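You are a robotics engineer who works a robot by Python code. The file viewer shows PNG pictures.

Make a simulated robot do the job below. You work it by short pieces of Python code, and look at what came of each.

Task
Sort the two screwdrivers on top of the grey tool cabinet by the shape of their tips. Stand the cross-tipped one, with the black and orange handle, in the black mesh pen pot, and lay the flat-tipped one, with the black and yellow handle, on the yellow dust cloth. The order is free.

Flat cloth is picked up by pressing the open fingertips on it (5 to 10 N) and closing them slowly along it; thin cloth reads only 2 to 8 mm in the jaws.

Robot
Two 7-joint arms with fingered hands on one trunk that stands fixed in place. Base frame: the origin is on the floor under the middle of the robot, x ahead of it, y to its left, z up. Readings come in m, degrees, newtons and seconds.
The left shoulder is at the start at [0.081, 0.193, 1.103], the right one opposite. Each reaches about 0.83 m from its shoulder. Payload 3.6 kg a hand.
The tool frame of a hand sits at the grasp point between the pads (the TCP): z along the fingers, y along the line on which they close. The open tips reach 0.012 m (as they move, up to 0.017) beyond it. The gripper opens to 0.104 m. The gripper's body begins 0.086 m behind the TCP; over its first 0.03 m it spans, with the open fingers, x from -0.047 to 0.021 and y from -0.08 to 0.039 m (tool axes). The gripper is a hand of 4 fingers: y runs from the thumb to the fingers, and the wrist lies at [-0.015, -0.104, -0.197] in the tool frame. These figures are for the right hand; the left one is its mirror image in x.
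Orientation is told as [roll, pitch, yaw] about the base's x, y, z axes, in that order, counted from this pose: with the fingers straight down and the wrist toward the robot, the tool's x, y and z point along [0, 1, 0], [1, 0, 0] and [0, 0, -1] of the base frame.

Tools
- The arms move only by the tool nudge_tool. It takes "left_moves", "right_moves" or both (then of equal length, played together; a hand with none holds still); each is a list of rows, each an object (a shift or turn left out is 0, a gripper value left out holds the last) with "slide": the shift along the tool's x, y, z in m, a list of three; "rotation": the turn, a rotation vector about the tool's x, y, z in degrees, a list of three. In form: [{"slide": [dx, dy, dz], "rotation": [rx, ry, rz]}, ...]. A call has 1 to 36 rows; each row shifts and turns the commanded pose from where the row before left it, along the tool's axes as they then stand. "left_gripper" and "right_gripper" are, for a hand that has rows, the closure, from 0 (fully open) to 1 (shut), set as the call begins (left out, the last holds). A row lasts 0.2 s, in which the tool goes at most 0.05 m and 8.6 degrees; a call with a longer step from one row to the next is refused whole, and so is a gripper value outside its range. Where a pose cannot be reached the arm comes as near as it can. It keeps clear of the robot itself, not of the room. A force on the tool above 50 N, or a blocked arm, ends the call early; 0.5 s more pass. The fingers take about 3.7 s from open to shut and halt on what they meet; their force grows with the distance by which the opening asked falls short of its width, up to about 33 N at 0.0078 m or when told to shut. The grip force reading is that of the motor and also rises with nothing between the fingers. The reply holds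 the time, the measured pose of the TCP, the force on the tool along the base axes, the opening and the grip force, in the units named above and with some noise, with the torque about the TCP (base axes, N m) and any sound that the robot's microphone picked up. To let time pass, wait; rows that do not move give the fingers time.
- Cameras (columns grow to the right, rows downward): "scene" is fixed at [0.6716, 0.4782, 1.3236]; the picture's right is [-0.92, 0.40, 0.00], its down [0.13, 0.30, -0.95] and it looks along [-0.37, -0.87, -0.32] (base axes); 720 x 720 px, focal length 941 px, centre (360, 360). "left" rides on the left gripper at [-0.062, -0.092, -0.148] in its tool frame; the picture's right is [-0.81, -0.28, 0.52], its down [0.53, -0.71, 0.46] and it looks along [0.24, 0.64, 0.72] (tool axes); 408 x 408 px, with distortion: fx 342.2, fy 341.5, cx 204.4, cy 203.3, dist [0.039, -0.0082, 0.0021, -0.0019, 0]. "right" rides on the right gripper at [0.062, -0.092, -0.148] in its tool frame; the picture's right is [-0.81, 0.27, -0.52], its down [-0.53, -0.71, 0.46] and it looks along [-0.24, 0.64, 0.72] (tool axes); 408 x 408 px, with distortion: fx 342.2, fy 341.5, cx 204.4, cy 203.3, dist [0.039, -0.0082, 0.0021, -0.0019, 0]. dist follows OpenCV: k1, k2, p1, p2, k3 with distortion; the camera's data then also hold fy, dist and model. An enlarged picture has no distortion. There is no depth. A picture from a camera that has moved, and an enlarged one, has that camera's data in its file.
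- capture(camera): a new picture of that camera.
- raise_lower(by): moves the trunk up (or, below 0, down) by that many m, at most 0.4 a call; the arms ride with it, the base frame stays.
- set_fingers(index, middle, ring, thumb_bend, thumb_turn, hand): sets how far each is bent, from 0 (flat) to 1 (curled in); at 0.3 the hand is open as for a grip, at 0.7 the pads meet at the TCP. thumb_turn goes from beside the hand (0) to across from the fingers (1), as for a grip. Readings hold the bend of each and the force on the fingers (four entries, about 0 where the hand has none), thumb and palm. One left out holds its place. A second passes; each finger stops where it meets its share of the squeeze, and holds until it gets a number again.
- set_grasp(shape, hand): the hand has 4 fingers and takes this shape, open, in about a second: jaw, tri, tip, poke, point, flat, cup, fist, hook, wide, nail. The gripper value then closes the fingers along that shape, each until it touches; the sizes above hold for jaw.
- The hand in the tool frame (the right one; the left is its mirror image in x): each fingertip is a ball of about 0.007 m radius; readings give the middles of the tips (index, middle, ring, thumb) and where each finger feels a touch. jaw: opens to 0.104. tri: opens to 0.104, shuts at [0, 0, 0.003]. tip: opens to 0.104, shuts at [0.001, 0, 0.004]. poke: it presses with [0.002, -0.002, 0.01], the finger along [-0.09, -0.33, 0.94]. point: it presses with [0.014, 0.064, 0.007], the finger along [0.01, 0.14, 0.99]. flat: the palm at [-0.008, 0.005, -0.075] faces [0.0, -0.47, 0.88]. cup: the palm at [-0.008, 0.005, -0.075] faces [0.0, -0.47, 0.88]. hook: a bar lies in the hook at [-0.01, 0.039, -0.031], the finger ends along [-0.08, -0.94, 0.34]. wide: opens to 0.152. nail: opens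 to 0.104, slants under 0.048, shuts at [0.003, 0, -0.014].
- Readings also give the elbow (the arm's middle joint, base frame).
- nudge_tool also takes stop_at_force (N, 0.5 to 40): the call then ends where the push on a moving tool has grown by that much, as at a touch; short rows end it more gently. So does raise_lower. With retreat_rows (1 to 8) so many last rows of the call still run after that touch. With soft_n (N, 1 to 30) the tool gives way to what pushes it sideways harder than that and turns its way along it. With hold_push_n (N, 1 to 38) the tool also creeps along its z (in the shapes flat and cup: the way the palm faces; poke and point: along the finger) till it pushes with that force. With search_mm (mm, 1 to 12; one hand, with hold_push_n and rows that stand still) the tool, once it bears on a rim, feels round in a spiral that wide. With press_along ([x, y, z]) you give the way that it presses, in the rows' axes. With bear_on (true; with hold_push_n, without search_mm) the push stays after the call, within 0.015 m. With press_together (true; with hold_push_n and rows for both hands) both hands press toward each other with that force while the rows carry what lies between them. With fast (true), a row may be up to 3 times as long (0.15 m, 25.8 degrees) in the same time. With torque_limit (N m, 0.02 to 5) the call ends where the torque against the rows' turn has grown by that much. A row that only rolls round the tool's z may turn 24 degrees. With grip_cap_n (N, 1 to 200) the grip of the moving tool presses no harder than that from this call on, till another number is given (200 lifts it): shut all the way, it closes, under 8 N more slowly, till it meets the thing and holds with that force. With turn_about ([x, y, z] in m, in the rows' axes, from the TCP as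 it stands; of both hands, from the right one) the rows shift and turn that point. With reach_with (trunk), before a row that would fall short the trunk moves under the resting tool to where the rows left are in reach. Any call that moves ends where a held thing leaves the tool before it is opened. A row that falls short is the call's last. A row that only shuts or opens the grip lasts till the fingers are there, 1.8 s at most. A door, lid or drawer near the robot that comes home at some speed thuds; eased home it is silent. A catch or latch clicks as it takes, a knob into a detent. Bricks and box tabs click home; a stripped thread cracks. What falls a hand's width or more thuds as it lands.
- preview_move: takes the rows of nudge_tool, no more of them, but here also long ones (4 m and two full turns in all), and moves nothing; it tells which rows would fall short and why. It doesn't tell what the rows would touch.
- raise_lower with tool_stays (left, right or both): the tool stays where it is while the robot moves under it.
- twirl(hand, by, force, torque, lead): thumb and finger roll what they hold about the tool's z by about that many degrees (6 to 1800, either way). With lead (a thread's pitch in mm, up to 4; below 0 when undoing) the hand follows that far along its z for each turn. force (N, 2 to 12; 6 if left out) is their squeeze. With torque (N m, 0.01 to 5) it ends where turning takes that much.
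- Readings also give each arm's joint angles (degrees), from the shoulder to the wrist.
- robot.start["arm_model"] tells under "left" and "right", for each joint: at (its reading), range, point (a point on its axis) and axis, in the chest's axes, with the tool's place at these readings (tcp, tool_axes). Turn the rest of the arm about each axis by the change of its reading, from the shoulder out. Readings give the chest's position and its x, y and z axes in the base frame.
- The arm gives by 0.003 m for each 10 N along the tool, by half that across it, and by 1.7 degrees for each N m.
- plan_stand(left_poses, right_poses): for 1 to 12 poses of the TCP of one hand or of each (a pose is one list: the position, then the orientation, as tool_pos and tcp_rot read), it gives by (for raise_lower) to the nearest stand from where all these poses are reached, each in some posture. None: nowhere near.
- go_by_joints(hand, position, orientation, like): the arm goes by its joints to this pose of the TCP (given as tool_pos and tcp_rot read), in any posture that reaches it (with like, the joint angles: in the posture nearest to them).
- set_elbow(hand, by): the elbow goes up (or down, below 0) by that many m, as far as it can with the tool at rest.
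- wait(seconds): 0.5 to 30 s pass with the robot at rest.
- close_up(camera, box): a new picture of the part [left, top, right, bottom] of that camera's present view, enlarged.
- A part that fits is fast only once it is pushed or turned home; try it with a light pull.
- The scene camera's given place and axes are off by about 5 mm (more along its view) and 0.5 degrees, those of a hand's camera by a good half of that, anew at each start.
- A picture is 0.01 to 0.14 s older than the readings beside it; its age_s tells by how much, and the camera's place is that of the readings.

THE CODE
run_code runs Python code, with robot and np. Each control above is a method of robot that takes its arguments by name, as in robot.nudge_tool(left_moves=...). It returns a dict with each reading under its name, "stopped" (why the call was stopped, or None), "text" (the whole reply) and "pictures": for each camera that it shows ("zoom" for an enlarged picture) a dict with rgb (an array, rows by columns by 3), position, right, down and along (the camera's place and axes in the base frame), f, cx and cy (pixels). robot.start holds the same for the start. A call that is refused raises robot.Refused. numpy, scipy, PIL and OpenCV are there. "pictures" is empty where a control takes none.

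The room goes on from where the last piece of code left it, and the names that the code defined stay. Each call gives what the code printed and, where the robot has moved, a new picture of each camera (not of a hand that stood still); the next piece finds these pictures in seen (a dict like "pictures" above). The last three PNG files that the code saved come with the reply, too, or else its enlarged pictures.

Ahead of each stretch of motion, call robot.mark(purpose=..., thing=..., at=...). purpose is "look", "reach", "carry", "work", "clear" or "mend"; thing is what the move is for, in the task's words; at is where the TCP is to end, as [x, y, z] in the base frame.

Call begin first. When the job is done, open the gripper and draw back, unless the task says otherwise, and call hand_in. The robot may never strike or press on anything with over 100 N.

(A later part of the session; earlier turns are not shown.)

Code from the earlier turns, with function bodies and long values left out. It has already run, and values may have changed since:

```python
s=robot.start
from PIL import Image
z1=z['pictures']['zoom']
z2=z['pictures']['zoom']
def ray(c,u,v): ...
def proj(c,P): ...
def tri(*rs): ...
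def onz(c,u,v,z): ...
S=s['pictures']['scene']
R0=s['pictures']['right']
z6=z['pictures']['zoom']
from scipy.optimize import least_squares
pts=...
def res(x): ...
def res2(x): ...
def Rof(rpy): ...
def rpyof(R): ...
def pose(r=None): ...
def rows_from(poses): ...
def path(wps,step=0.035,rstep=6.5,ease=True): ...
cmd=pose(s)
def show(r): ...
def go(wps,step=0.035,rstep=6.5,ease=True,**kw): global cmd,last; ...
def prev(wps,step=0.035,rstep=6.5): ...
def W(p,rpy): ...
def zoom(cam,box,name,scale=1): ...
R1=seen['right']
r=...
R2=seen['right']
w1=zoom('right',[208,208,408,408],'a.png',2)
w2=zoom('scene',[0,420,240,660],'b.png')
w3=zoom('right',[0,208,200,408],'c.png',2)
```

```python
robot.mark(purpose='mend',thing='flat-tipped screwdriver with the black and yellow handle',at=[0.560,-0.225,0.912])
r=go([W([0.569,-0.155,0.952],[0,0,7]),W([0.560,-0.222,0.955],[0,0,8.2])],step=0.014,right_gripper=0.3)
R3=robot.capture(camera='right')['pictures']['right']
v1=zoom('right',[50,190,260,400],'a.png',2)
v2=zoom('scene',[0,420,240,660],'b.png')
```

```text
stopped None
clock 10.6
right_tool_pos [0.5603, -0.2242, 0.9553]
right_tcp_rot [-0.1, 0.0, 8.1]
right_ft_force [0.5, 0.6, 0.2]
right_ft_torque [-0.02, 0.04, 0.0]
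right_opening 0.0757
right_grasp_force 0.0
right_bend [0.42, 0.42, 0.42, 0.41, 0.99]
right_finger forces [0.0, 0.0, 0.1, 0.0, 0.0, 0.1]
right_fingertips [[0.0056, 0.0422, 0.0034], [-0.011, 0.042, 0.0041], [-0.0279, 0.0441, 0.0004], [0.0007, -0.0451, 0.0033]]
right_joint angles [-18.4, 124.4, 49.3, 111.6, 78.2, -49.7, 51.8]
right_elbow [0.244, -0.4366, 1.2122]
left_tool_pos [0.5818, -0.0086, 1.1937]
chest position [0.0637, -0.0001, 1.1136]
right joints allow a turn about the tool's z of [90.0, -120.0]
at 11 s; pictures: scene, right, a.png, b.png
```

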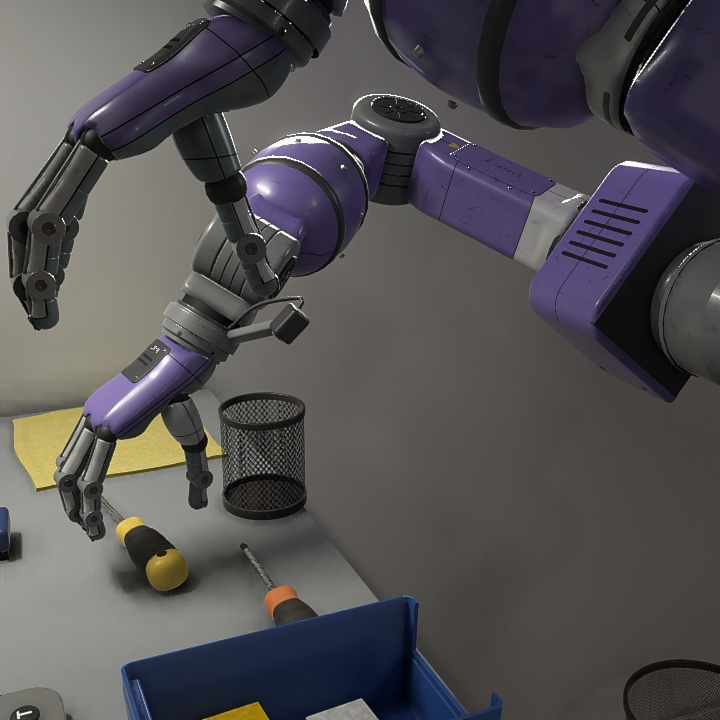

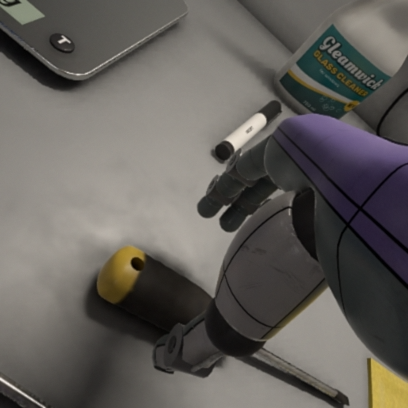

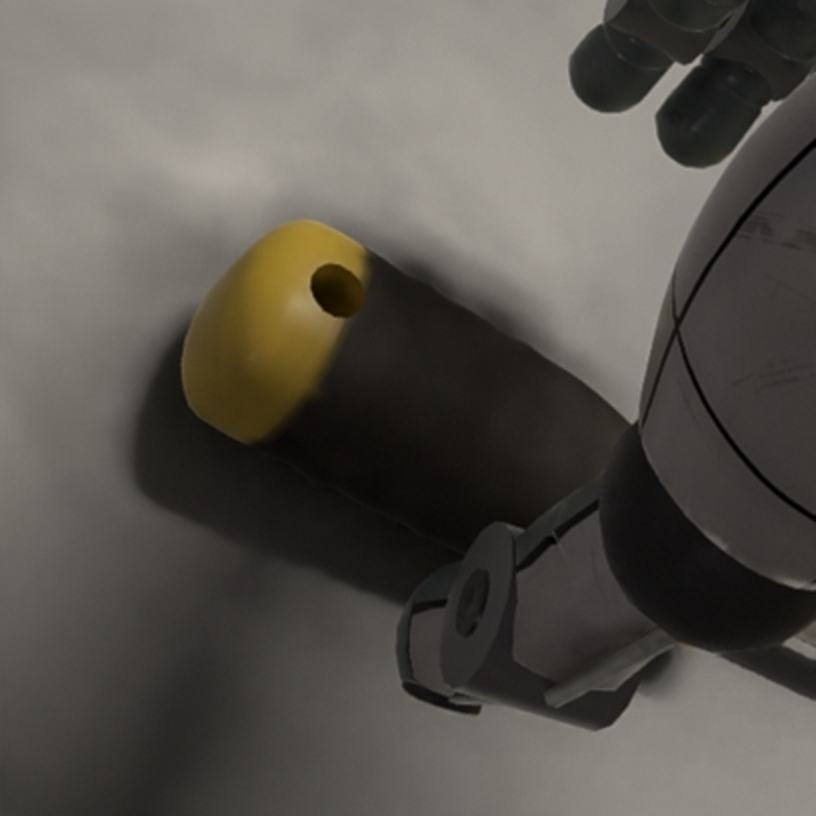

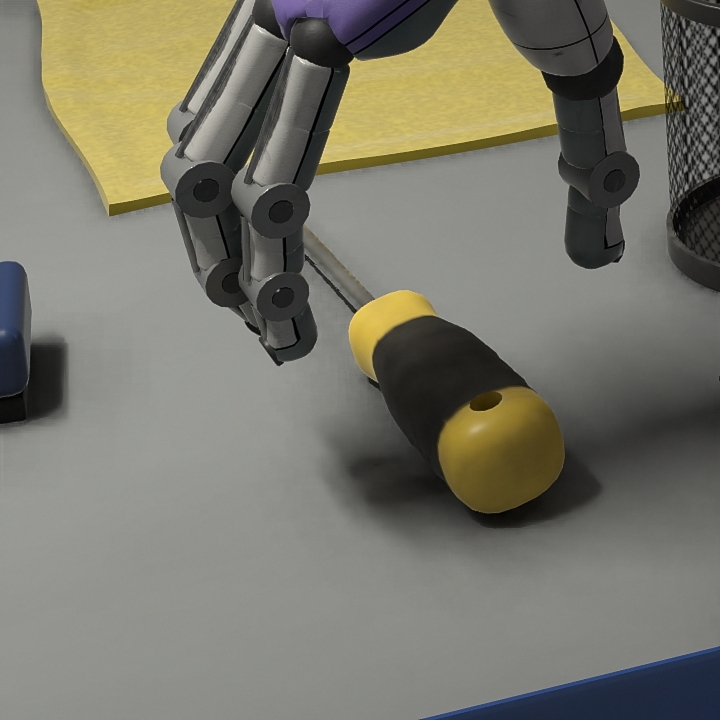

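```python
h,e=tri(ray(v1,337,290),ray(v2,486,401));print('hole',h,e)
t=onz(R3,348,402,0.898);print('tip',t)
a=onz(v1,368,250,0.913);b=onz(v1,255,444,0.913);print(a,b,(a+b)/2)
ax=(t-(a+b)/2)[:2];ax/=np.linalg.norm(ax);yaw=np.degrees(np.arctan2(ax[0],-ax[1]));print(yaw)
g=((a+b)/2)[:2]+ax*0.027;print(g)
if np.linalg.norm(g-[0.56,-0.225])<0.006 and abs(yaw-8.2)<3:
    robot.mark(purpose='reach',thing='flat-tipped screwdriver with the black and yellow handle',at=[float(g[0]),float(g[1]),0.912])
    r=go([W([g[0],g[1],0.912],[0,0,yaw])],step=0.018)
```

```text
hole [ 0.554 -0.198  0.929] [0.0004901958137463019, 0.0004901958137462785]
tip [ 0.5867 -0.3963  0.898 ]
[ 0.5711 -0.2002  0.913 ] [ 0.535  -0.2028  0.913 ] [ 0.5531 -0.2015  0.913 ]
9.798190351487458
[ 0.5577 -0.2281]
stopped None
clock 11.9
right_tool_pos [0.5594, -0.2303, 0.9118]
right_tcp_rot [-0.2, 0.2, 9.5]
right_ft_force [0.9, 0.1, 0.8]
right_ft_torque [0.01, 0.05, 0.01]
right_opening 0.0757
right_grasp_force 0.1
right_bend [0.42, 0.42, 0.42, 0.41, 0.99]
right_finger forces [0.0, 0.1, 0.1, 0.1, 0.1, 0.0]
right_fingertips [[0.0056, 0.0422, 0.0034], [-0.011, 0.042, 0.0041], [-0.0279, 0.0441, 0.0004], [0.0007, -0.0451, 0.0033]]
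right_joint angles [-22.6, 123.5, 46.7, 112.4, 71.7, -45.1, 54.3]
right_elbow [0.2466, -0.4412, 1.1948]
left_tool_pos [0.5819, -0.0086, 1.1937]
chest position [0.0638, -0.0001, 1.1136]
right joints allow a turn about the tool's z of [100.0, -120.0]
at 12 s; pictures: scene, right
```

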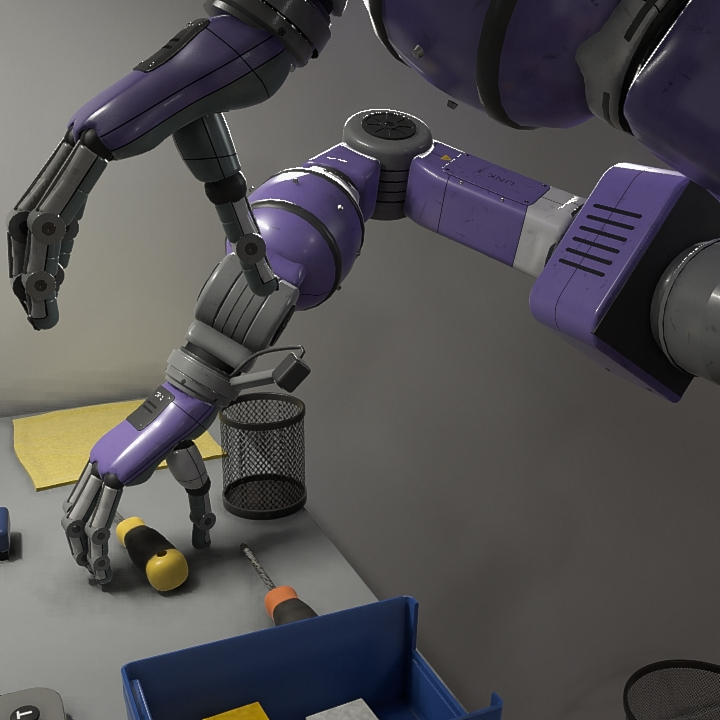

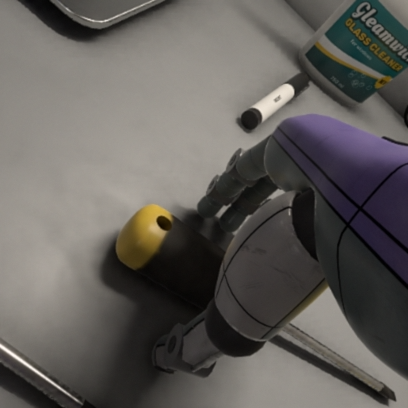

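```python
r=robot.nudge_tool(right_moves=[{}],right_gripper=1.0,grip_cap_n=14);last=r;show(r)
```

```text
stopped None
clock 14.5
right_tool_pos [0.5585, -0.229, 0.9116]
right_tcp_rot [-0.3, 0.1, 9.5]
right_ft_force [1.2, 0.6, 1.2]
right_ft_torque [-0.01, 0.0, 0.04]
right_opening 0.0225
right_grasp_force 14.1
right_bend [0.63, 0.63, 0.64, 0.57, 1.0]
right_finger forces [7.9, 5.2, 2.5, 0.1, 14.3, 0.0]
right_fingertips [[0.0053, 0.0168, 0.0048], [-0.012, 0.0162, 0.0039], [-0.0289, 0.0147, 0.0012], [-0.0004, -0.0259, 0.0024]]
right_joint angles [-22.5, 123.5, 46.7, 112.4, 71.7, -45.0, 54.2]
right_elbow [0.2466, -0.4412, 1.1948]
left_tool_pos [0.5819, -0.0085, 1.1937]
chest position [0.0638, 0.0, 1.1136]
left_mean force [-0.01, -0.02, -0.04]
right_mean force [0.3, 0.12, 0.19]
right_touch [[0.0057, 0.0108, 0.003], [-0.0122, 0.0109, 0.0038], [-0.0269, 0.0101, 0.0012], [0.0009, -0.0208, 0.0042]]
right joints allow a turn about the tool's z of [100.0, -120.0]
at 15 s; pictures: scene, right
```

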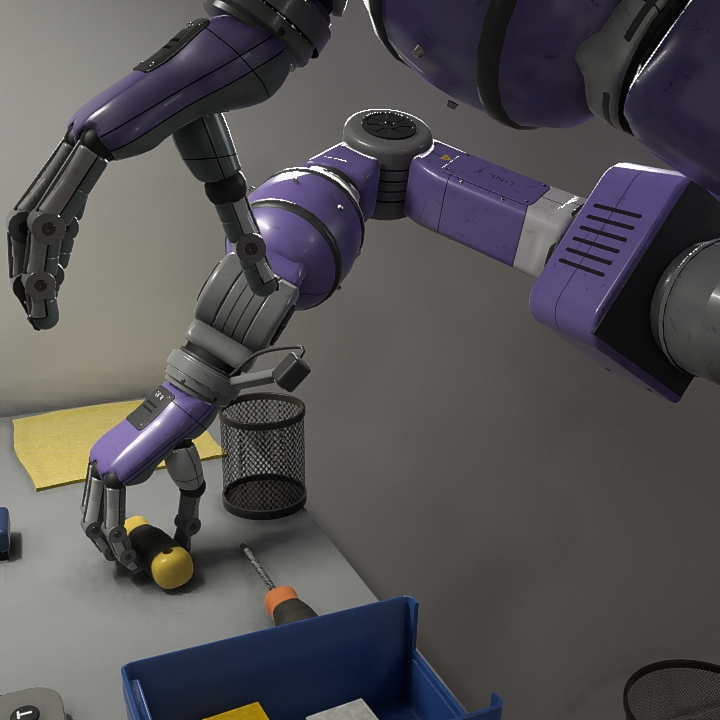

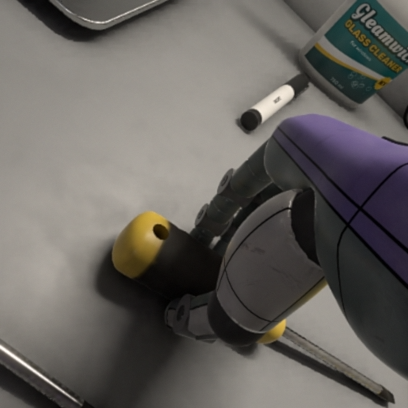

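```python
wps=[W([0.560,-0.238,0.955],[0,0,8]),W([0.572,-0.35,0.98],[0,0,-17]),W([0.582,-0.465,0.96],[0,0,-40.5]),W([0.583,-0.476,0.932],[0,0,-43])]
prev(wps,step=0.028,rstep=5.5)
robot.mark(purpose='carry',thing='flat-tipped screwdriver to the yellow dust cloth',at=[0.583,-0.476,0.916])
r=go(wps,step=0.028,rstep=5.5)
```

```text
14 every row is in reach
right fingertips at the last pose, as now bent (base frame): [[0.598, -0.484, 0.928], [0.587, -0.496, 0.928], [0.575, -0.507, 0.931], [0.564, -0.459, 0.929]]
stopped None
clock 17.8
right_tool_pos [0.5845, -0.4754, 0.9323]
right_tcp_rot [-0.2, 0.0, -43.3]
right_ft_force [-0.6, 0.0, -1.4]
right_ft_torque [0.0, -0.06, -0.01]
right_opening 0.0224
right_grasp_force 13.4
right_bend [0.64, 0.63, 0.64, 0.56, 1.0]
right_finger forces [6.9, 5.6, 3.0, 0.0, 15.2, 0.0]
right_fingertips [[0.0046, 0.015, 0.0041], [-0.0109, 0.0161, 0.004], [-0.0271, 0.0146, 0.0014], [-0.0009, -0.026, 0.0035]]
right_joint angles [-18.9, 116.5, 41.0, 87.7, 71.4, -61.7, 71.3]
right_elbow [0.2174, -0.4661, 1.1847]
left_tool_pos [0.5819, -0.0086, 1.1937]
chest position [0.0639, 0.0, 1.1132]
right_touch [[0.0054, 0.0113, 0.003], [-0.0111, 0.0103, 0.0042], [-0.0271, 0.0087, 0.0024], [-0.0012, -0.0212, 0.0038]]
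right joints allow a turn about the tool's z of [80.0, -100.0]
at 18 s; pictures: scene, right
```

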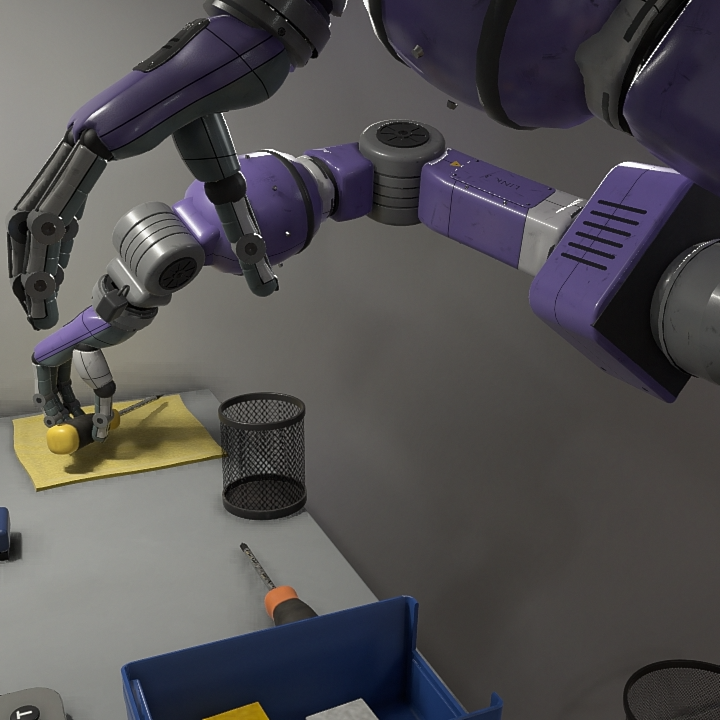

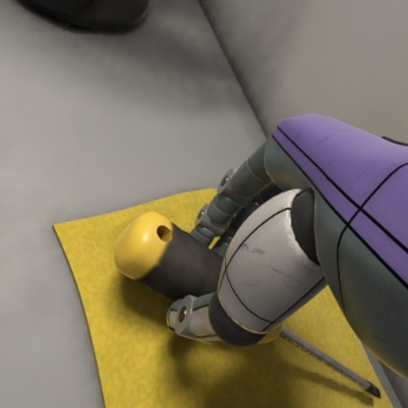

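```python
print('tip',tri(ray(seen['right'],380,395),ray(seen['scene'],162,396)))
print('corner',onz(seen['right'],53,225,0.9), 'edge',onz(seen['right'],200,0,0.897),onz(seen['right'],265,135,0.897))
r=go([W([0.583,-0.476,0.912],[0,0,-43])],step=0.004,ease=False,stop_at_force=2.5)
```

```text
tip (array([ 0.47  , -0.6021,  0.909 ]), [0.0003886606171810763, 0.0003886606171809347])
corner [ 0.6331 -0.419   0.9   ] edge [ 0.8889 -0.6349  0.897 ] [ 0.7009 -0.6338  0.897 ]
stopped None
clock 19.1
right_tool_pos [0.5837, -0.4767, 0.9139]
right_tcp_rot [-0.2, 0.0, -43.1]
right_ft_force [1.1, 0.0, 1.3]
right_ft_torque [-0.04, -0.01, 0.01]
right_opening 0.0224
right_grasp_force 13.9
right_bend [0.64, 0.63, 0.64, 0.56, 1.0]
right_finger forces [6.5, 5.2, 3.7, 0.0, 15.2, 0.0]
right_fingertips [[0.0061, 0.0144, 0.0038], [-0.0109, 0.0161, 0.004], [-0.0285, 0.0148, 0.0003], [-0.0009, -0.026, 0.0035]]
right_joint angles [-20.9, 116.6, 40.2, 87.9, 69.9, -59.5, 73.2]
right_elbow [0.2209, -0.4613, 1.1765]
left_tool_pos [0.5819, -0.0085, 1.1937]
chest position [0.0639, 0.0, 1.1132]
right_touch [[0.006, 0.0113, 0.003], [-0.0104, 0.0114, 0.004], [-0.0274, 0.0097, 0.0002], [-0.0001, -0.0211, 0.0044]]
right joints allow a turn about the tool's z of [80.0, -100.0]
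at 19 s; pictures: scene, right
```

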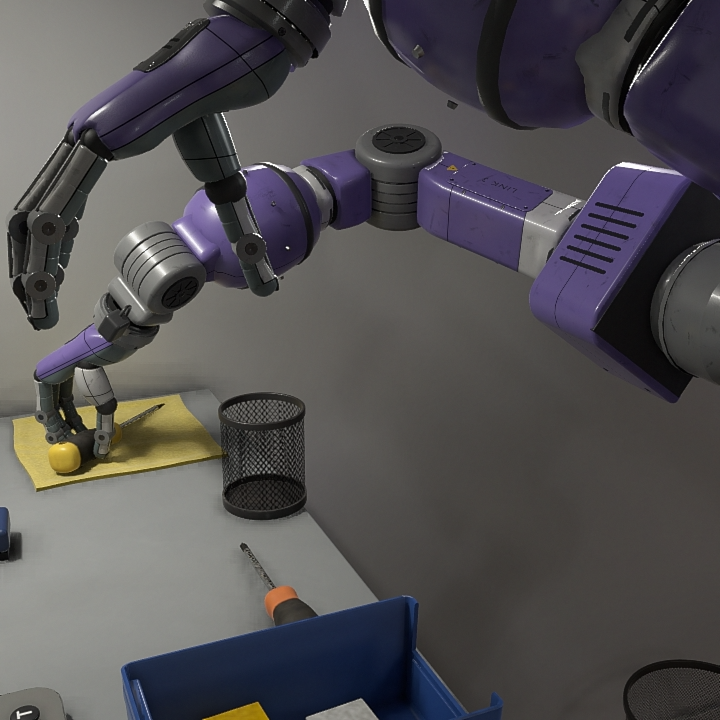

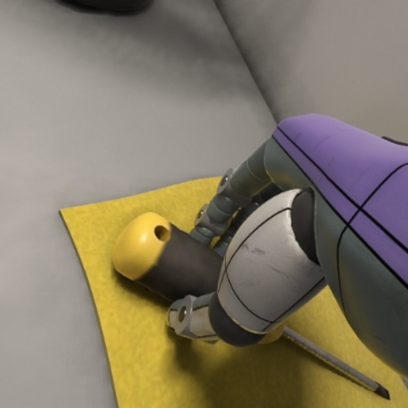

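```python
robot.mark(purpose='clear',thing='flat-tipped screwdriver on the yellow dust cloth',at=[0.582,-0.474,0.96])
ps=path([cmd,W([0.582,-0.474,0.96],[0,0,-43])],step=0.022)
r=robot.nudge_tool(right_moves=[{}]+rows_from(ps),right_gripper=0.32);last=r;cmd=ps[-1];show(r)
if not r['stopped'] and max(r['right_finger forces'])<1:
    robot.mark(purpose='reach',thing='cross-tipped screwdriver with the black and orange handle',at=[0.481,-0.071,0.911])
    r=go([W([0.562,-0.35,1.03],[0,0,-28]),W([0.495,-0.125,1.02],[0,0,-4]),W([0.481,-0.075,0.97],[0,0,-1])],step=0.04)
```

```text
stopped None
clock 21.8
right_tool_pos [0.5818, -0.4749, 0.9619]
right_tcp_rot [-0.2, 0.1, -43.2]
right_ft_force [0.0, 0.5, 0.3]
right_ft_torque [0.01, 0.0, 0.0]
right_opening 0.0703
right_grasp_force 0.0
right_bend [0.43, 0.43, 0.43, 0.43, 0.99]
right_finger forces [0.0, 0.1, 0.0, 0.0, 0.1, 0.1]
right_fingertips [[0.0056, 0.0428, 0.0038], [-0.012, 0.0429, 0.0035], [-0.0275, 0.0416, 0.0017], [-0.0004, -0.0423, 0.0037]]
right_joint angles [-15.2, 116.8, 41.3, 87.7, 73.6, -64.9, 68.8]
right_elbow [0.2139, -0.4639, 1.1917]
left_tool_pos [0.5818, -0.0086, 1.1937]
chest position [0.0638, -0.0001, 1.1132]
right joints allow a turn about the tool's z of [80.0, -100.0]
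stopped None
clock 25.0
right_tool_pos [0.4826, -0.0774, 0.9721]
right_tcp_rot [-0.1, 0.2, -0.9]
right_ft_force [0.3, 0.2, -0.1]
right_ft_torque [0.03, -0.02, -0.02]
right_opening 0.0704
right_grasp_force 0.1
right_bend [0.43, 0.43, 0.43, 0.43, 0.99]
right_finger forces [0.0, 0.0, 0.0, 0.1, 0.0, 0.1]
right_fingertips [[0.0056, 0.0428, 0.0038], [-0.012, 0.0429, 0.0035], [-0.0275, 0.0416, 0.0017], [-0.0004, -0.0423, 0.0037]]
right_joint angles [-21.5, 143.4, 64.2, 127.0, 72.8, -70.4, 94.3]
right_elbow [0.3033, -0.3553, 1.2496]
left_tool_pos [0.5819, -0.0087, 1.1937]
chest position [0.0639, -0.0002, 1.1136]
right joints allow a turn about the tool's z of [20.0, -130.0]
at 25 s; pictures: scene, right
```

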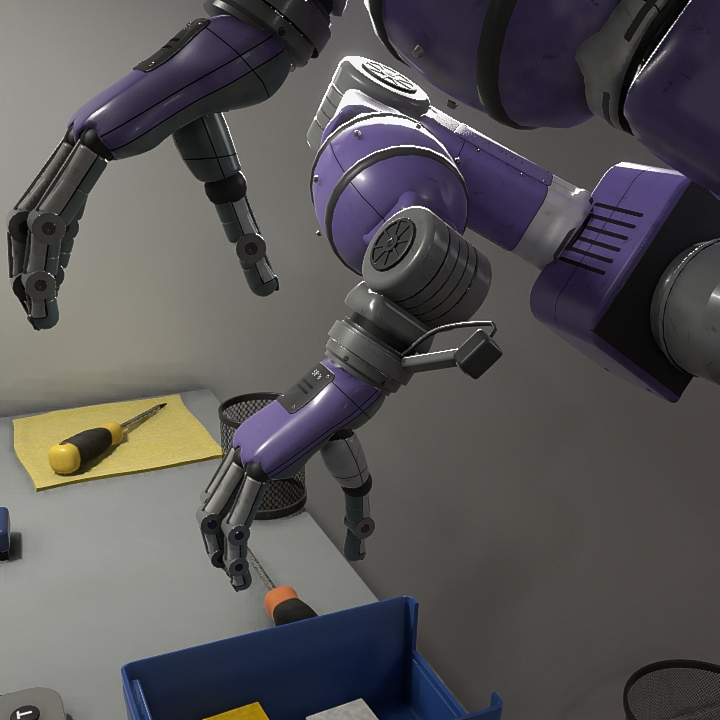

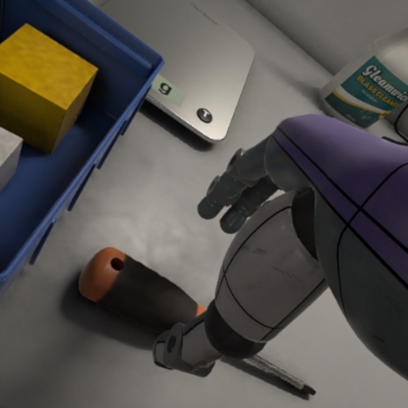

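```python
R4=seen['right']
o1=zoom('right',[50,220,230,400],'a.png',2)
o2=zoom('right',[220,308,320,408],'b.png',2)
o3=zoom('scene',[210,520,340,650],'c.png')
print(R4['position'],o1['position'])
```

```text
[ 0.3897 -0.0131  1.1207] [ 0.3897 -0.0131  1.1207]
at 25 s; pictures: a.png, b.png, c.png
```

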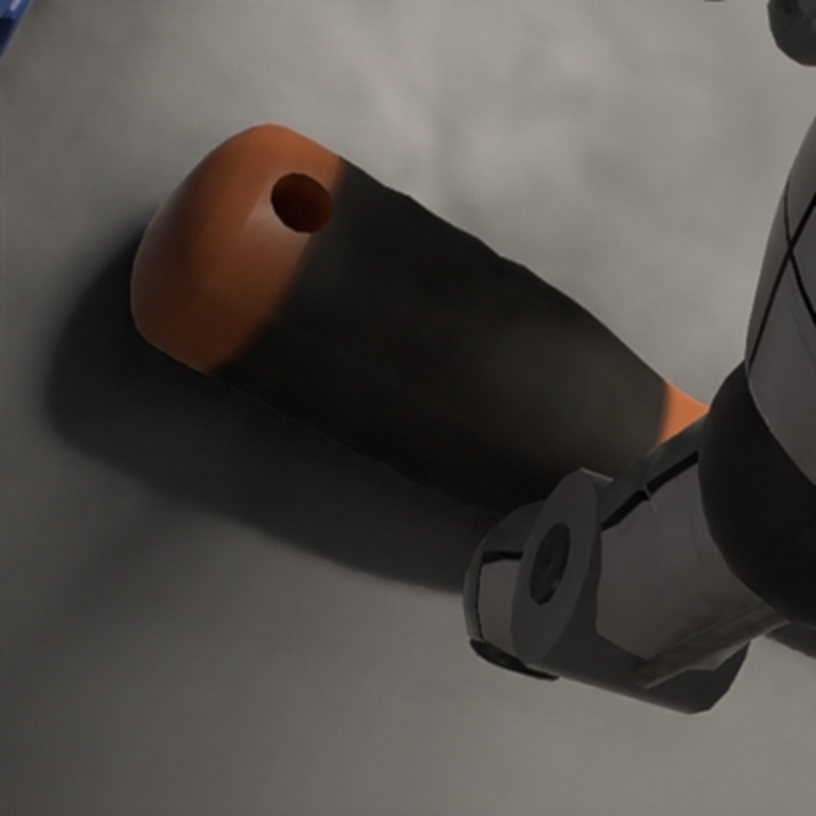

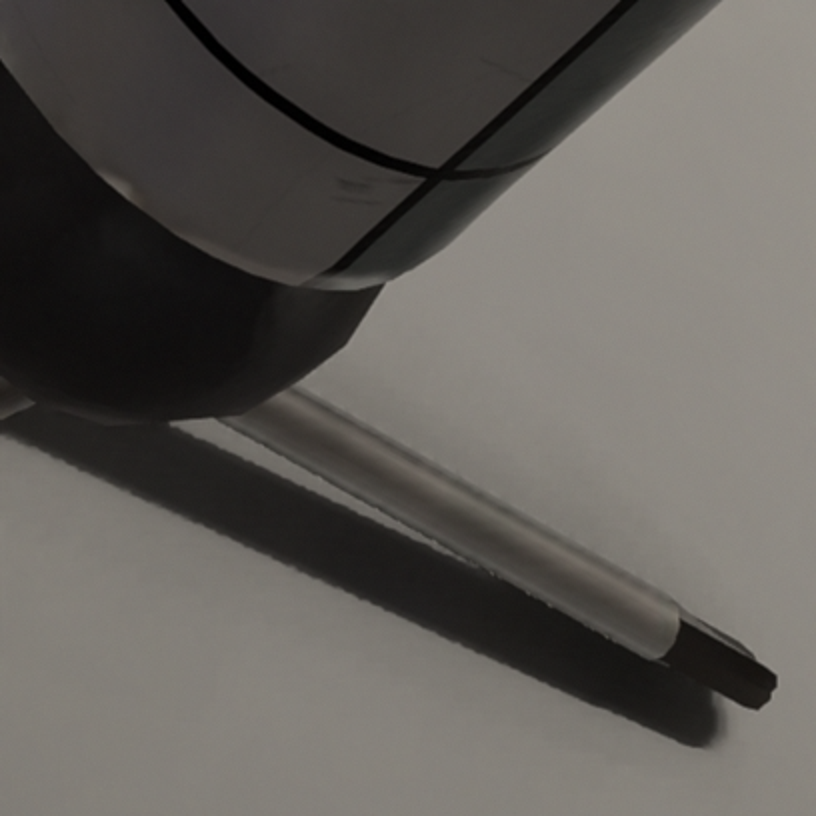

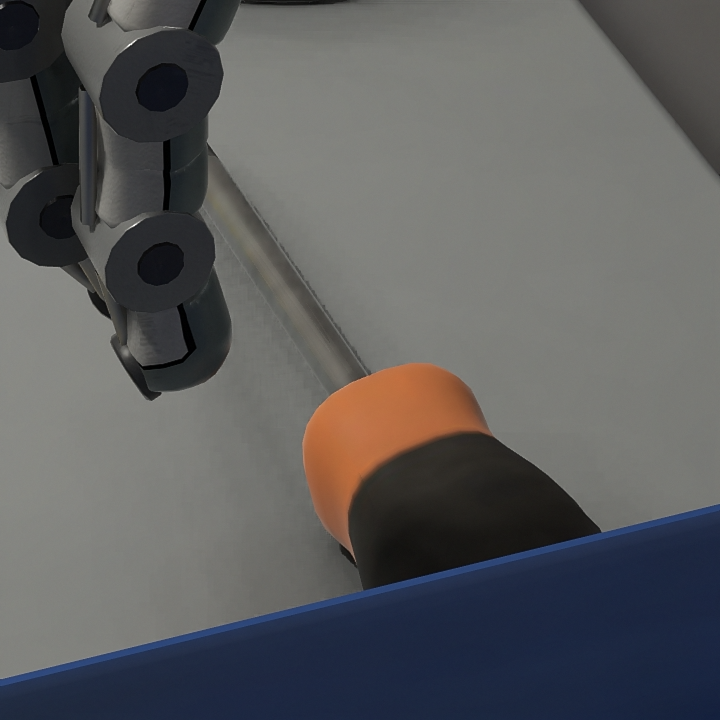

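```python
print('tip',tri(ray(o2,770,693),ray(z1,468,268)),onz(o2,770,693,0.898))
print('hole',onz(o1,302,202,0.928))
for p in [(342,157),(210,375),(180,190),(580,303),(665,380),(400,472)]: print(p,onz(o1,*p,0.9115))
for p in [(303,450),(478,405),(390,445)]: print('s',p,onz(o3,*p,0.906))
seq=[cmd,W([0.481,-0.069,0.911],[0,0,-1]),W([0.481,-0.08,0.98],[5,0,-1]),W([0.47,-0.15,1.12],[40,0,-4]),W([0.44,-0.265,1.18],[72,0,-8]),W([0.44,-0.265,1.08],[68,0,-8]),W([0.442,-0.25,1.045],[56,0,-8])]
print(robot.preview_move(right_moves=rows_from(seq))['text'])
```

```text
tip (array([ 0.4786, -0.2304,  0.9027]), [0.0007835016980444793, 0.0007835016980446158]) [ 0.48   -0.2341  0.898 ]
hole [ 0.4813 -0.0423  0.928 ]
(342, 157) [ 0.4983 -0.047   0.9115]
(210, 375) [ 0.4617 -0.0443  0.9115]
(180, 190) [ 0.4822 -0.0291  0.9115]
(580, 303) [ 0.4963 -0.0897  0.9115]
(665, 380) [ 0.4919 -0.1071  0.9115]
(400, 472) [ 0.4615 -0.0733  0.9115]
s (303, 450) [ 0.489  -0.1347  0.906 ]
s (478, 405) [ 0.4624 -0.1357  0.906 ]
s (390, 445) [ 0.4773 -0.1311  0.906 ]
every row is in reach
right fingertips at the last pose, as now bent (base frame): [[0.486, -0.25, 1.048], [0.484, -0.26, 1.033], [0.482, -0.271, 1.022], [0.4, -0.242, 1.044]]
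at 25 s; pictures: scene
```

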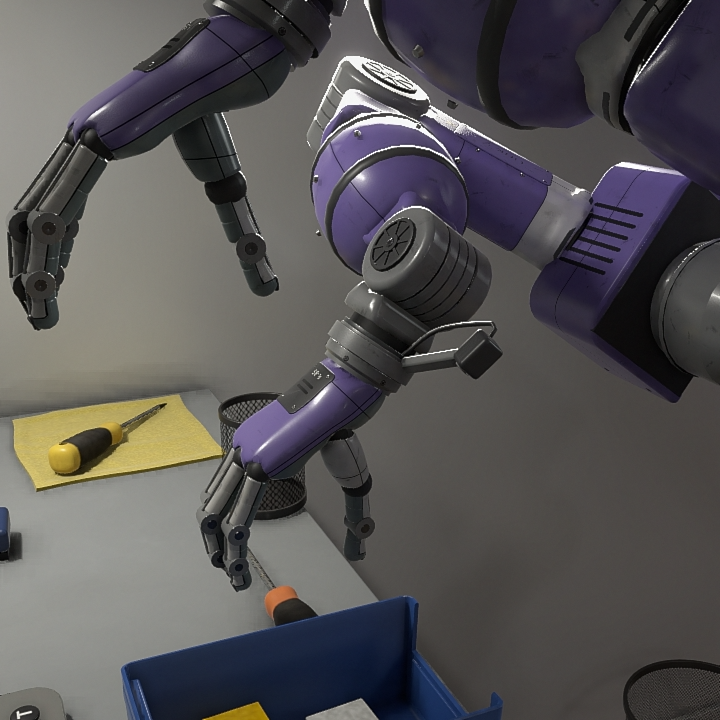

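```python
robot.mark(purpose='reach',thing='cross-tipped screwdriver with the black and orange handle',at=[0.482,-0.069,0.911])
r=go([W([0.482,-0.069,0.911],[0,0,-0.5])],step=0.02)
R5=robot.capture(camera='right')['pictures']['right']
u,v=proj(R5,[0.478,-0.036,0.915])[0];col=R5['rgb'][int(v)-2:int(v)+3,int(u)-2:int(u)+3].reshape(-1,3).mean(0);print(u,v,col)
Image.fromarray(R5['rgb']).save('a.png')
if not r['stopped'] and col[0]>1.5*col[2] and abs(r['right_ft_force'][2])<5:
    r=robot.nudge_tool(right_moves=[{}],right_gripper=1.0,grip_cap_n=15);last=r;show(r)
```

```text
stopped None
clock 26.4
right_tool_pos [0.4834, -0.068, 0.9122]
right_tcp_rot [-0.1, 0.2, -0.4]
right_ft_force [-0.6, -0.5, 0.2]
right_ft_torque [0.0, 0.04, 0.0]
right_opening 0.0704
right_grasp_force 0.0
right_bend [0.43, 0.43, 0.43, 0.43, 0.99]
right_finger forces [0.0, 0.0, 0.1, 0.0, 0.0, 0.0]
right_fingertips [[0.0056, 0.0428, 0.0038], [-0.012, 0.0429, 0.0035], [-0.0275, 0.0416, 0.0017], [-0.0004, -0.0423, 0.0037]]
right_joint angles [-35.3, 143.6, 66.9, 127.7, 60.3, -73.8, 98.3]
right_elbow [0.3335, -0.3567, 1.1922]
left_tool_pos [0.5819, -0.0085, 1.1936]
chest position [0.0641, -0.0002, 1.1138]
right joints allow a turn about the tool's z of [10.0, -130.0]
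145.2425472399563 239.5238830678745 [70.92 37.08 21.92]
stopped None
clock 28.6
right_tool_pos [0.4831, -0.0685, 0.9124]
right_tcp_rot [-0.1, 0.2, -0.4]
right_ft_force [0.5, -0.6, 0.1]
right_ft_torque [-0.03, 0.01, 0.0]
right_opening 0.0275
right_grasp_force 14.5
right_bend [0.61, 0.62, 0.63, 0.58, 1.0]
right_finger forces [7.7, 3.4, 2.5, 0.1, 13.1, 0.0]
right_fingertips [[0.0062, 0.0194, 0.0043], [-0.0113, 0.0191, 0.0031], [-0.0275, 0.0166, 0.0017], [0.0012, -0.0229, 0.0029]]
right_joint angles [-35.2, 143.5, 66.9, 127.8, 60.3, -73.8, 98.3]
right_elbow [0.3319, -0.3586, 1.1946]
left_tool_pos [0.5819, -0.0086, 1.1937]
chest position [0.0641, -0.0002, 1.1138]
left_mean force [0.05, -0.14, 0.05]
right_mean force [-0.12, -0.2, -0.02]
right_touch [[0.0055, 0.0137, 0.0034], [-0.0115, 0.0131, 0.0023], [-0.0258, 0.0123, -0.0003], [-0.0005, -0.0177, 0.0032]]
right joints allow a turn about the tool's z of [10.0, -130.0]
at 29 s; pictures: scene, right, a.png
```

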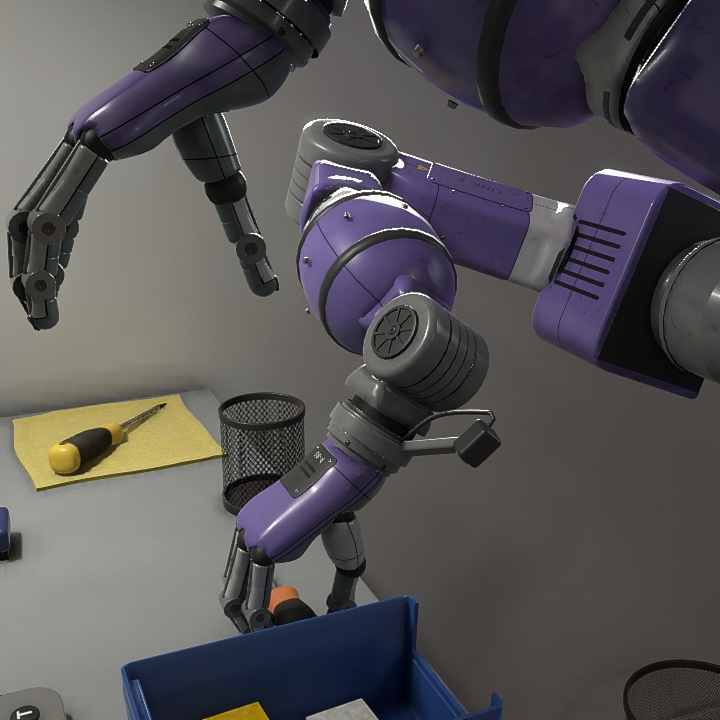

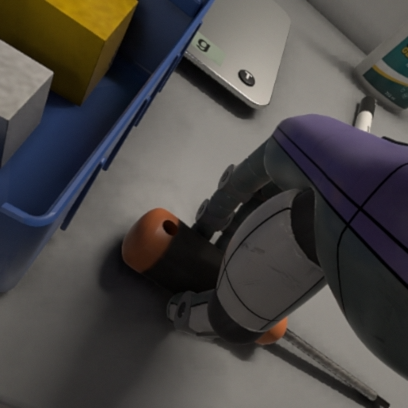

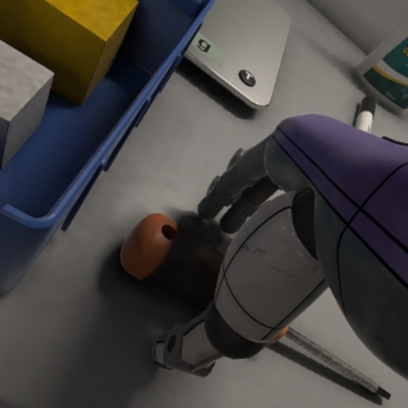

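```python
p,R=pose();tipT=R.T@(onz(seen['right'],389,406,0.898)-p);print('tipT',tipT)
def WT(tip,rpy):
    R=Rof(rpy);return (np.array(tip,float)-R@tipT,R)
t0=cmd[0]+cmd[1]@tipT;print(t0)
wps=[WT(t0+[0,0,0.04],[3,0,-0.5]),WT([0.468,-0.248,1.018],[33,0,-4]),WT([0.445,-0.287,1.032],[54,0,-7]),WT([0.431,-0.310,1.012],[64,0,-8])]
for q,Rq in path([cmd]+wps,0.03,5.5): print(q,rpyof(Rq).round(0),q+Rq@tipT)
prev(wps,0.03,5.5)
robot.mark(purpose='carry',thing='cross-tipped screwdriver to the black mesh pen pot',at=[0.445,-0.252,1.045])
r=go(wps,0.03,5.5)
```

```text
tipT [-0.1636 -0.0072  0.0147]
[ 0.4733 -0.2325  0.8963]
[ 0.482 -0.069  0.911] [ 0.  0. -0.] [ 0.4733 -0.2325  0.8963]
[ 0.482  -0.0691  0.9222] [ 0.  0. -0.] [ 0.4733 -0.2325  0.9061]
[ 0.482  -0.0695  0.9445] [ 2.  0. -0.] [ 0.4733 -0.2325  0.9247]
[ 0.482  -0.0708  0.9725] [ 4. -0. -1.] [ 0.4733 -0.2328  0.9456]
[ 0.4823 -0.0746  1.0001] [ 8. -0. -1.] [ 0.4728 -0.2345  0.9632]
[ 0.4827 -0.0807  1.0274] [12. -0. -1.] [ 0.472  -0.2372  0.9782]
[ 0.4832 -0.0886  1.0539] [17. -0. -2.] [ 0.471  -0.2401  0.9911]
[ 0.4837 -0.0975  1.0777] [22. -0. -3.] [ 0.47   -0.2427  1.0017]
[ 0.4841 -0.1074  1.099 ] [27. -0. -3.] [ 0.469  -0.2451  1.0105]
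[ 0.4842 -0.1186  1.1179] [33. -0. -4.] [ 0.4681 -0.2477  1.0175]
[ 0.4825 -0.1334  1.1357] [38.  0. -5.] [ 0.4655 -0.253   1.0241]
[ 0.4777 -0.1531  1.1527] [43.  0. -5.] [ 0.4601 -0.2622  1.0309]
[ 0.4711 -0.1757  1.1661] [48. -0. -6.] [ 0.4532 -0.2734  1.035 ]
[ 0.464  -0.1991  1.1727] [53. -0. -7.] [ 0.4464 -0.2846  1.0335]
[ 0.4567 -0.2226  1.1721] [58.  0. -7.] [ 0.4399 -0.2954  1.0257]
[ 0.4498 -0.2429  1.1686] [62.  0. -8.] [ 0.434  -0.3051  1.0172]
[ 0.4463 -0.2531  1.1655] [64.  0. -8.] [ 0.431 -0.31   1.012]
16 every row is in reach
right fingertips at the last pose, as now bent (base frame): [[0.466, -0.25, 1.169], [0.465, -0.259, 1.155], [0.461, -0.267, 1.141], [0.424, -0.248, 1.165]]
stopped None
clock 32.2
right_tool_pos [0.4456, -0.2558, 1.166]
right_tcp_rot [64.1, 0.1, -8.2]
right_ft_force [-0.3, -0.7, -0.1]
right_ft_torque [0.01, 0.03, -0.01]
right_opening 0.026
right_grasp_force 15.1
right_bend [0.61, 0.62, 0.63, 0.58, 1.0]
right_finger forces [7.7, 3.9, 3.0, 0.0, 14.1, 0.0]
right_fingertips [[0.0055, 0.018, 0.0038], [-0.0126, 0.0181, 0.0022], [-0.0271, 0.0159, 0.0006], [0.0003, -0.0242, 0.0034]]
right_joint angles [-19.9, 83.7, 83.0, 118.8, 121.6, -51.3, 55.6]
right_elbow [0.0786, -0.5073, 1.0985]
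left_tool_pos [0.5819, -0.0087, 1.1937]
chest position [0.0652, -0.0005, 1.1136]
right_touch [[0.0062, 0.0136, 0.0032], [-0.0111, 0.0132, 0.0028], [-0.0253, 0.0111, -0.0003], [0.0012, -0.0192, 0.0044]]
right joints allow a turn about the tool's z of [140.0, -40.0]
at 32 s; pictures: scene, right
```

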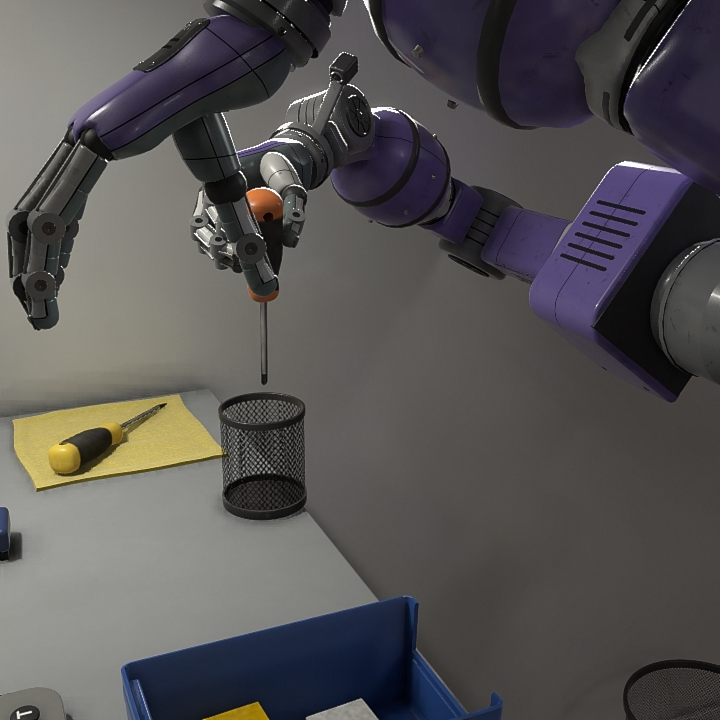

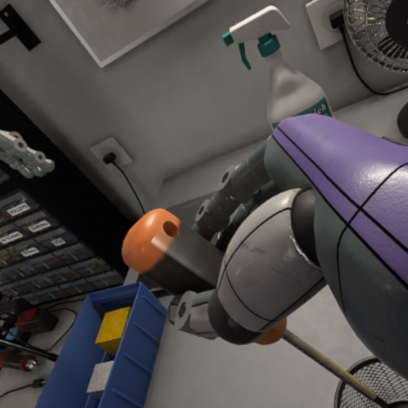

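```python
R6=seen['right']
q1=zoom('right',[288,288,408,408],'a.png',2)
q2=zoom('scene',[180,270,350,440],'b.png')
q3=zoom('right',[220,280,340,400],'c.png',2)
print({kk:(vv if kk!='rgb' else vv.shape) for kk,vv in q1.items()})
```

```text
{'position': array([ 0.3391, -0.3479,  1.2871]), 'right': array([ 0.1564, -0.8497, -0.5035]), 'down': array([-0.6823,  0.2756, -0.6772]), 'along': array([ 0.7141,  0.4495, -0.5367]), 'f': 2352.6, 'cx': -567.4, 'cy': -572.0, 'age_s': 0.045, 'rgb': (816, 816, 3)}
at 32 s; pictures: a.png, b.png, c.png
```

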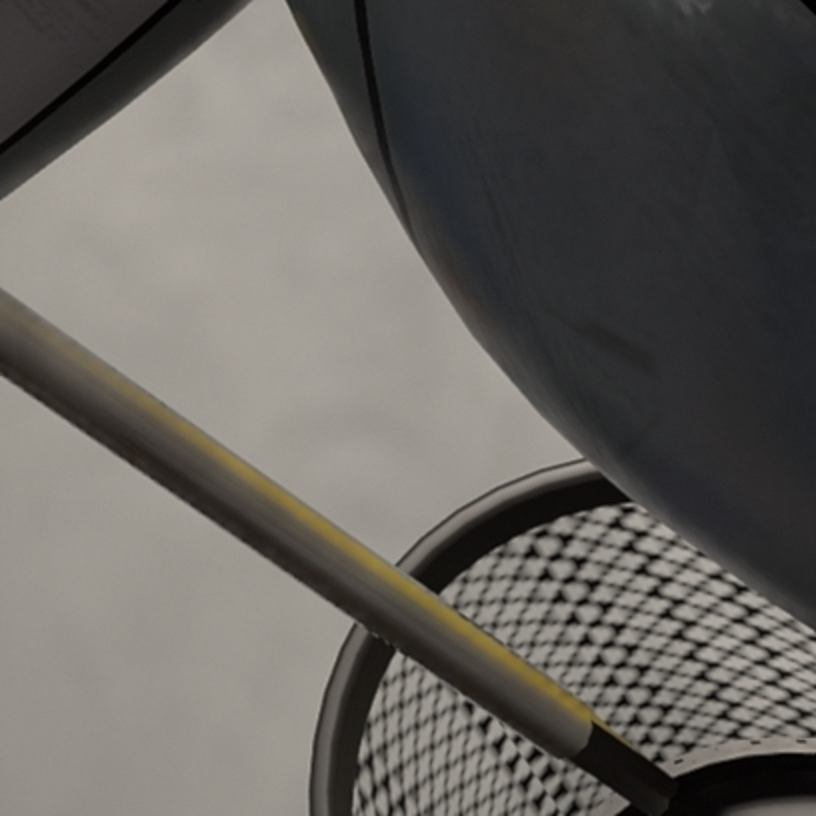

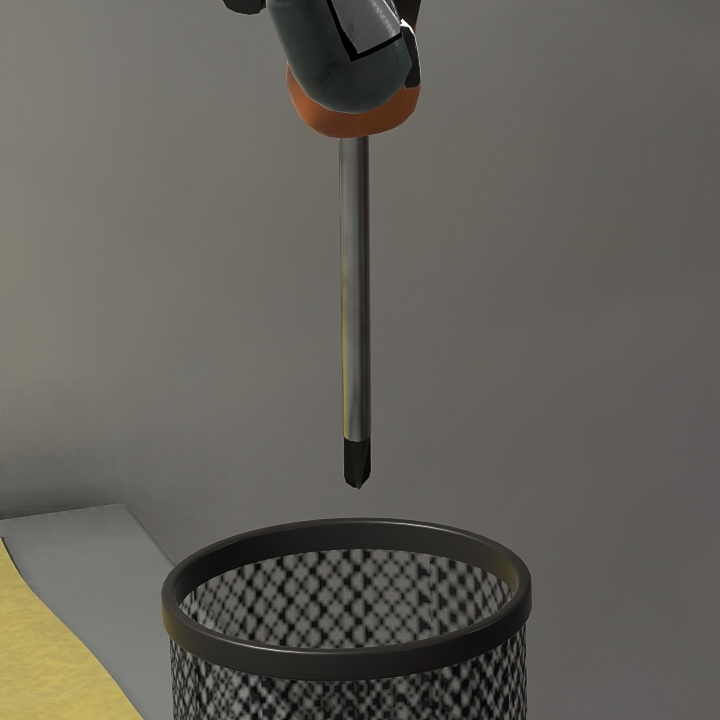

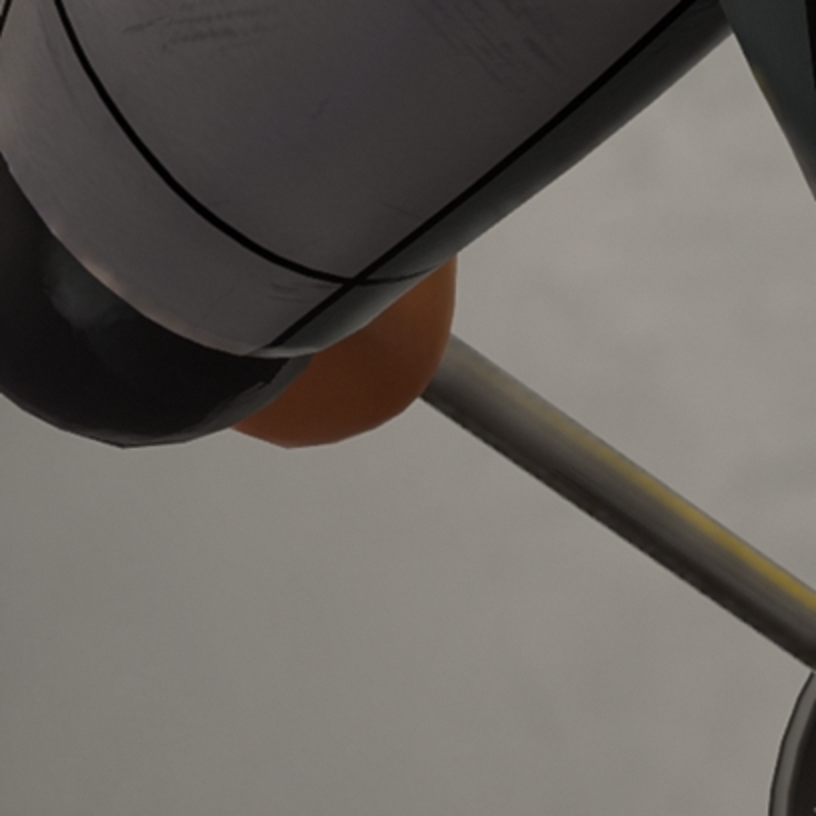

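```python
tipW,e=tri(ray(q1,668,798),ray(q2,358,487));print('tip',tipW,e)
neckW,e=tri(ray(q3,375,325),ray(q2,354,100));print('neck',neckW,e)
ax=neckW-tipW;print(np.linalg.norm(ax),ax/np.linalg.norm(ax))
pts6=[(q1,p) for p in [(585,459),(500,487),(440,524),(397,565),(355,622),(324,695),(310,770),(309,812)]]
for name,pp in [('scene+now',pts[:12]+pts6),('all',pts+pts6),('hand only',pts[12:]+pts6)]:
    rr=least_squares(lambda x:[np.linalg.norm(onz(c,*p,x[2])[:2]-x[:2])-x[3] for c,p in pp],[0.43,-0.315,0.99,0.04]);print(name,rr.x,np.abs(rr.fun).max())
# inner radius
for p in [(177,178),(518,160)]: print(np.linalg.norm(onz(z2,*p,0.9929)[:2]-[0.4298,-0.3158]))
# settled tool pose from the camera's pose
p0,Rs0=pose(s);C0=np.array([R0['right'],R0['down'],R0['along']]).T
def tool_from_cam(c):
    C=np.array([c['right'],c['down'],c['along']]).T
    Rt=C@C0.T@Rs0
    return c['position']-Rt@(Rs0.T@(R0['position']-p0)),Rt
pt,Rt=tool_from_cam(q1);print(pt,rpyof(Rt),cmd[0])
print('tipT',Rt.T@(tipW-pt),'neckT',Rt.T@(neckW-pt))
print('hole',tri(ray(R6,171,229),ray(seen['scene'],268,216)))
```

```text
tip [ 0.4289 -0.3109  1.0174] [0.0002083961148543011, 0.00020839611485437627]
neck [ 0.4373 -0.275   1.1147] [0.00041693536845766884, 0.0004169353684577938]
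0.10397408145058837 [0.0806 0.3447 0.9352]
scene+now [ 0.4315 -0.311   0.995   0.0404] 0.001643148754635941
all [ 0.4305 -0.3131  0.994   0.0415] 0.0027934222308605774
hand only [ 0.4448 -0.3064  0.9562  0.0453] 0.0006378526996509912
0.03856528829624695
0.037422852271270096
[ 0.4461 -0.2531  1.1671] [64.1266  0.034  -7.9672] [ 0.4463 -0.2531  1.1655]
tipT [-0.1607 -0.0089  0.0117] neckT [-0.0572 -0.0057  0.0022]
hole (array([ 0.4454, -0.2502,  1.1905]), [0.0069526691585668965, 0.0069526691585669485])
at 32 s; pictures: none, as the robot has not moved
```

```python
tipT=np.array([-0.1615,-0.0085,0.0123]);neckT=np.array([-0.0572,-0.0057,0.0022]);axT=(neckT-tipT)/np.linalg.norm(neckT-tipT)
potc=np.array([0.431,-0.312])
rpyF=[56.2,0,-8]
aF=Rof(rpyF)@axT;hdir=aF[:2]/np.linalg.norm(aF[:2]);print('tilt',np.degrees(np.arccos(aF[2])),hdir)
tF=np.r_[potc-0.029*hdir,0.900]
rimP=np.r_[potc+0.038*hdir,0.9945]
wps=[WT(np.r_[potc-0.019*hdir,0.965],[60,0,-8]),WT(tF+[0,0,0.03],[56.6,0,-8]),WT(tF+[0,0,0.010],rpyF)]
for q,Rq in path([cmd]+wps,0.018,4)+[WT(tF,rpyF)]:
    t=q+Rq@tipT;a=Rq@axT
    print(q,t,'r',round(np.linalg.norm(t[:2]-potc),4),'rim along/perp',round((rimP-t)@a,4),round(np.linalg.norm(np.cross(rimP-t,a)),4))
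robot.mark(purpose='carry',thing='cross-tipped screwdriver into the black mesh pen pot',at=[float(x) for x in WT(tF,rpyF)[0]])
r=go(wps,0.018,4)
k1=zoom('scene',[170,330,370,530],'a.png')
k2=zoom('right',[208,208,408,408],'b.png',2)
```

```text
tilt 28.30694216701011 [0.1947 0.9809]
[ 0.4463 -0.2531  1.1655] [ 0.4296 -0.3111  1.0149] r 0.0017 rim along/perp -0.006 0.0422
[ 0.4462 -0.2546  1.1594] [ 0.4294 -0.3136  1.0093] r 0.0023 rim along/perp 0.0004 0.0426
[ 0.4461 -0.2573  1.1473] [ 0.4289 -0.3186  0.9981] r 0.0069 rim along/perp 0.0133 0.043
[ 0.4458 -0.2601  1.1319] [ 0.4282 -0.3243  0.984 ] r 0.0126 rim along/perp 0.0294 0.0425
[ 0.4456 -0.262   1.1165] [ 0.4275 -0.3292  0.9699] r 0.0175 rim along/perp 0.0451 0.0406
[ 0.4453 -0.2629  1.1009] [ 0.4267 -0.3335  0.9561] r 0.022 rim along/perp 0.0605 0.0376
[ 0.4449 -0.2636  1.0853] [ 0.4258 -0.3381  0.9425] r 0.0266 rim along/perp 0.0756 0.0339
[ 0.4447 -0.2637  1.0697] [ 0.4253 -0.3406  0.9282] r 0.0291 rim along/perp 0.09 0.0282
[ 0.4448 -0.2632  1.0573] [ 0.4253 -0.3408  0.9162] r 0.0293 rim along/perp 0.1009 0.0222
[ 0.4449 -0.2628  1.051 ] [ 0.4254 -0.3404  0.91  ] r 0.029 rim along/perp 0.1062 0.0189
[ 0.4449 -0.2628  1.041 ] [ 0.4254 -0.3404  0.9   ] r 0.029 rim along/perp 0.115 0.0142
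stopped None
clock 34.5
right_tool_pos [0.4441, -0.2632, 1.0508]
right_tcp_rot [56.2, -0.1, -8.2]
right_ft_force [0.3, 0.8, -0.7]
right_ft_torque [-0.01, -0.01, 0.01]
right_opening 0.026
right_grasp_force 14.9
right_bend [0.61, 0.62, 0.63, 0.58, 1.0]
right_finger forces [7.7, 3.8, 2.9, 0.0, 14.1, 0.1]
right_fingertips [[0.0055, 0.018, 0.0038], [-0.0126, 0.0181, 0.0022], [-0.0271, 0.0159, 0.0006], [0.0003, -0.0242, 0.0034]]
right_joint angles [-28.7, 77.4, 74.7, 124.7, 114.1, -43.4, 44.4]
right_elbow [0.0503, -0.5042, 1.0764]
left_tool_pos [0.5819, -0.0085, 1.1937]
chest position [0.0655, 0.0004, 1.1149]
right_touch [[0.0058, 0.0138, 0.0028], [-0.0106, 0.0121, 0.0034], [-0.027, 0.0109, 0.0004], [0.0004, -0.019, 0.004]]
right joints allow a turn about the tool's z of [150.0, -190.0]
at 34 s; pictures: scene, right, a.png, b.png
```

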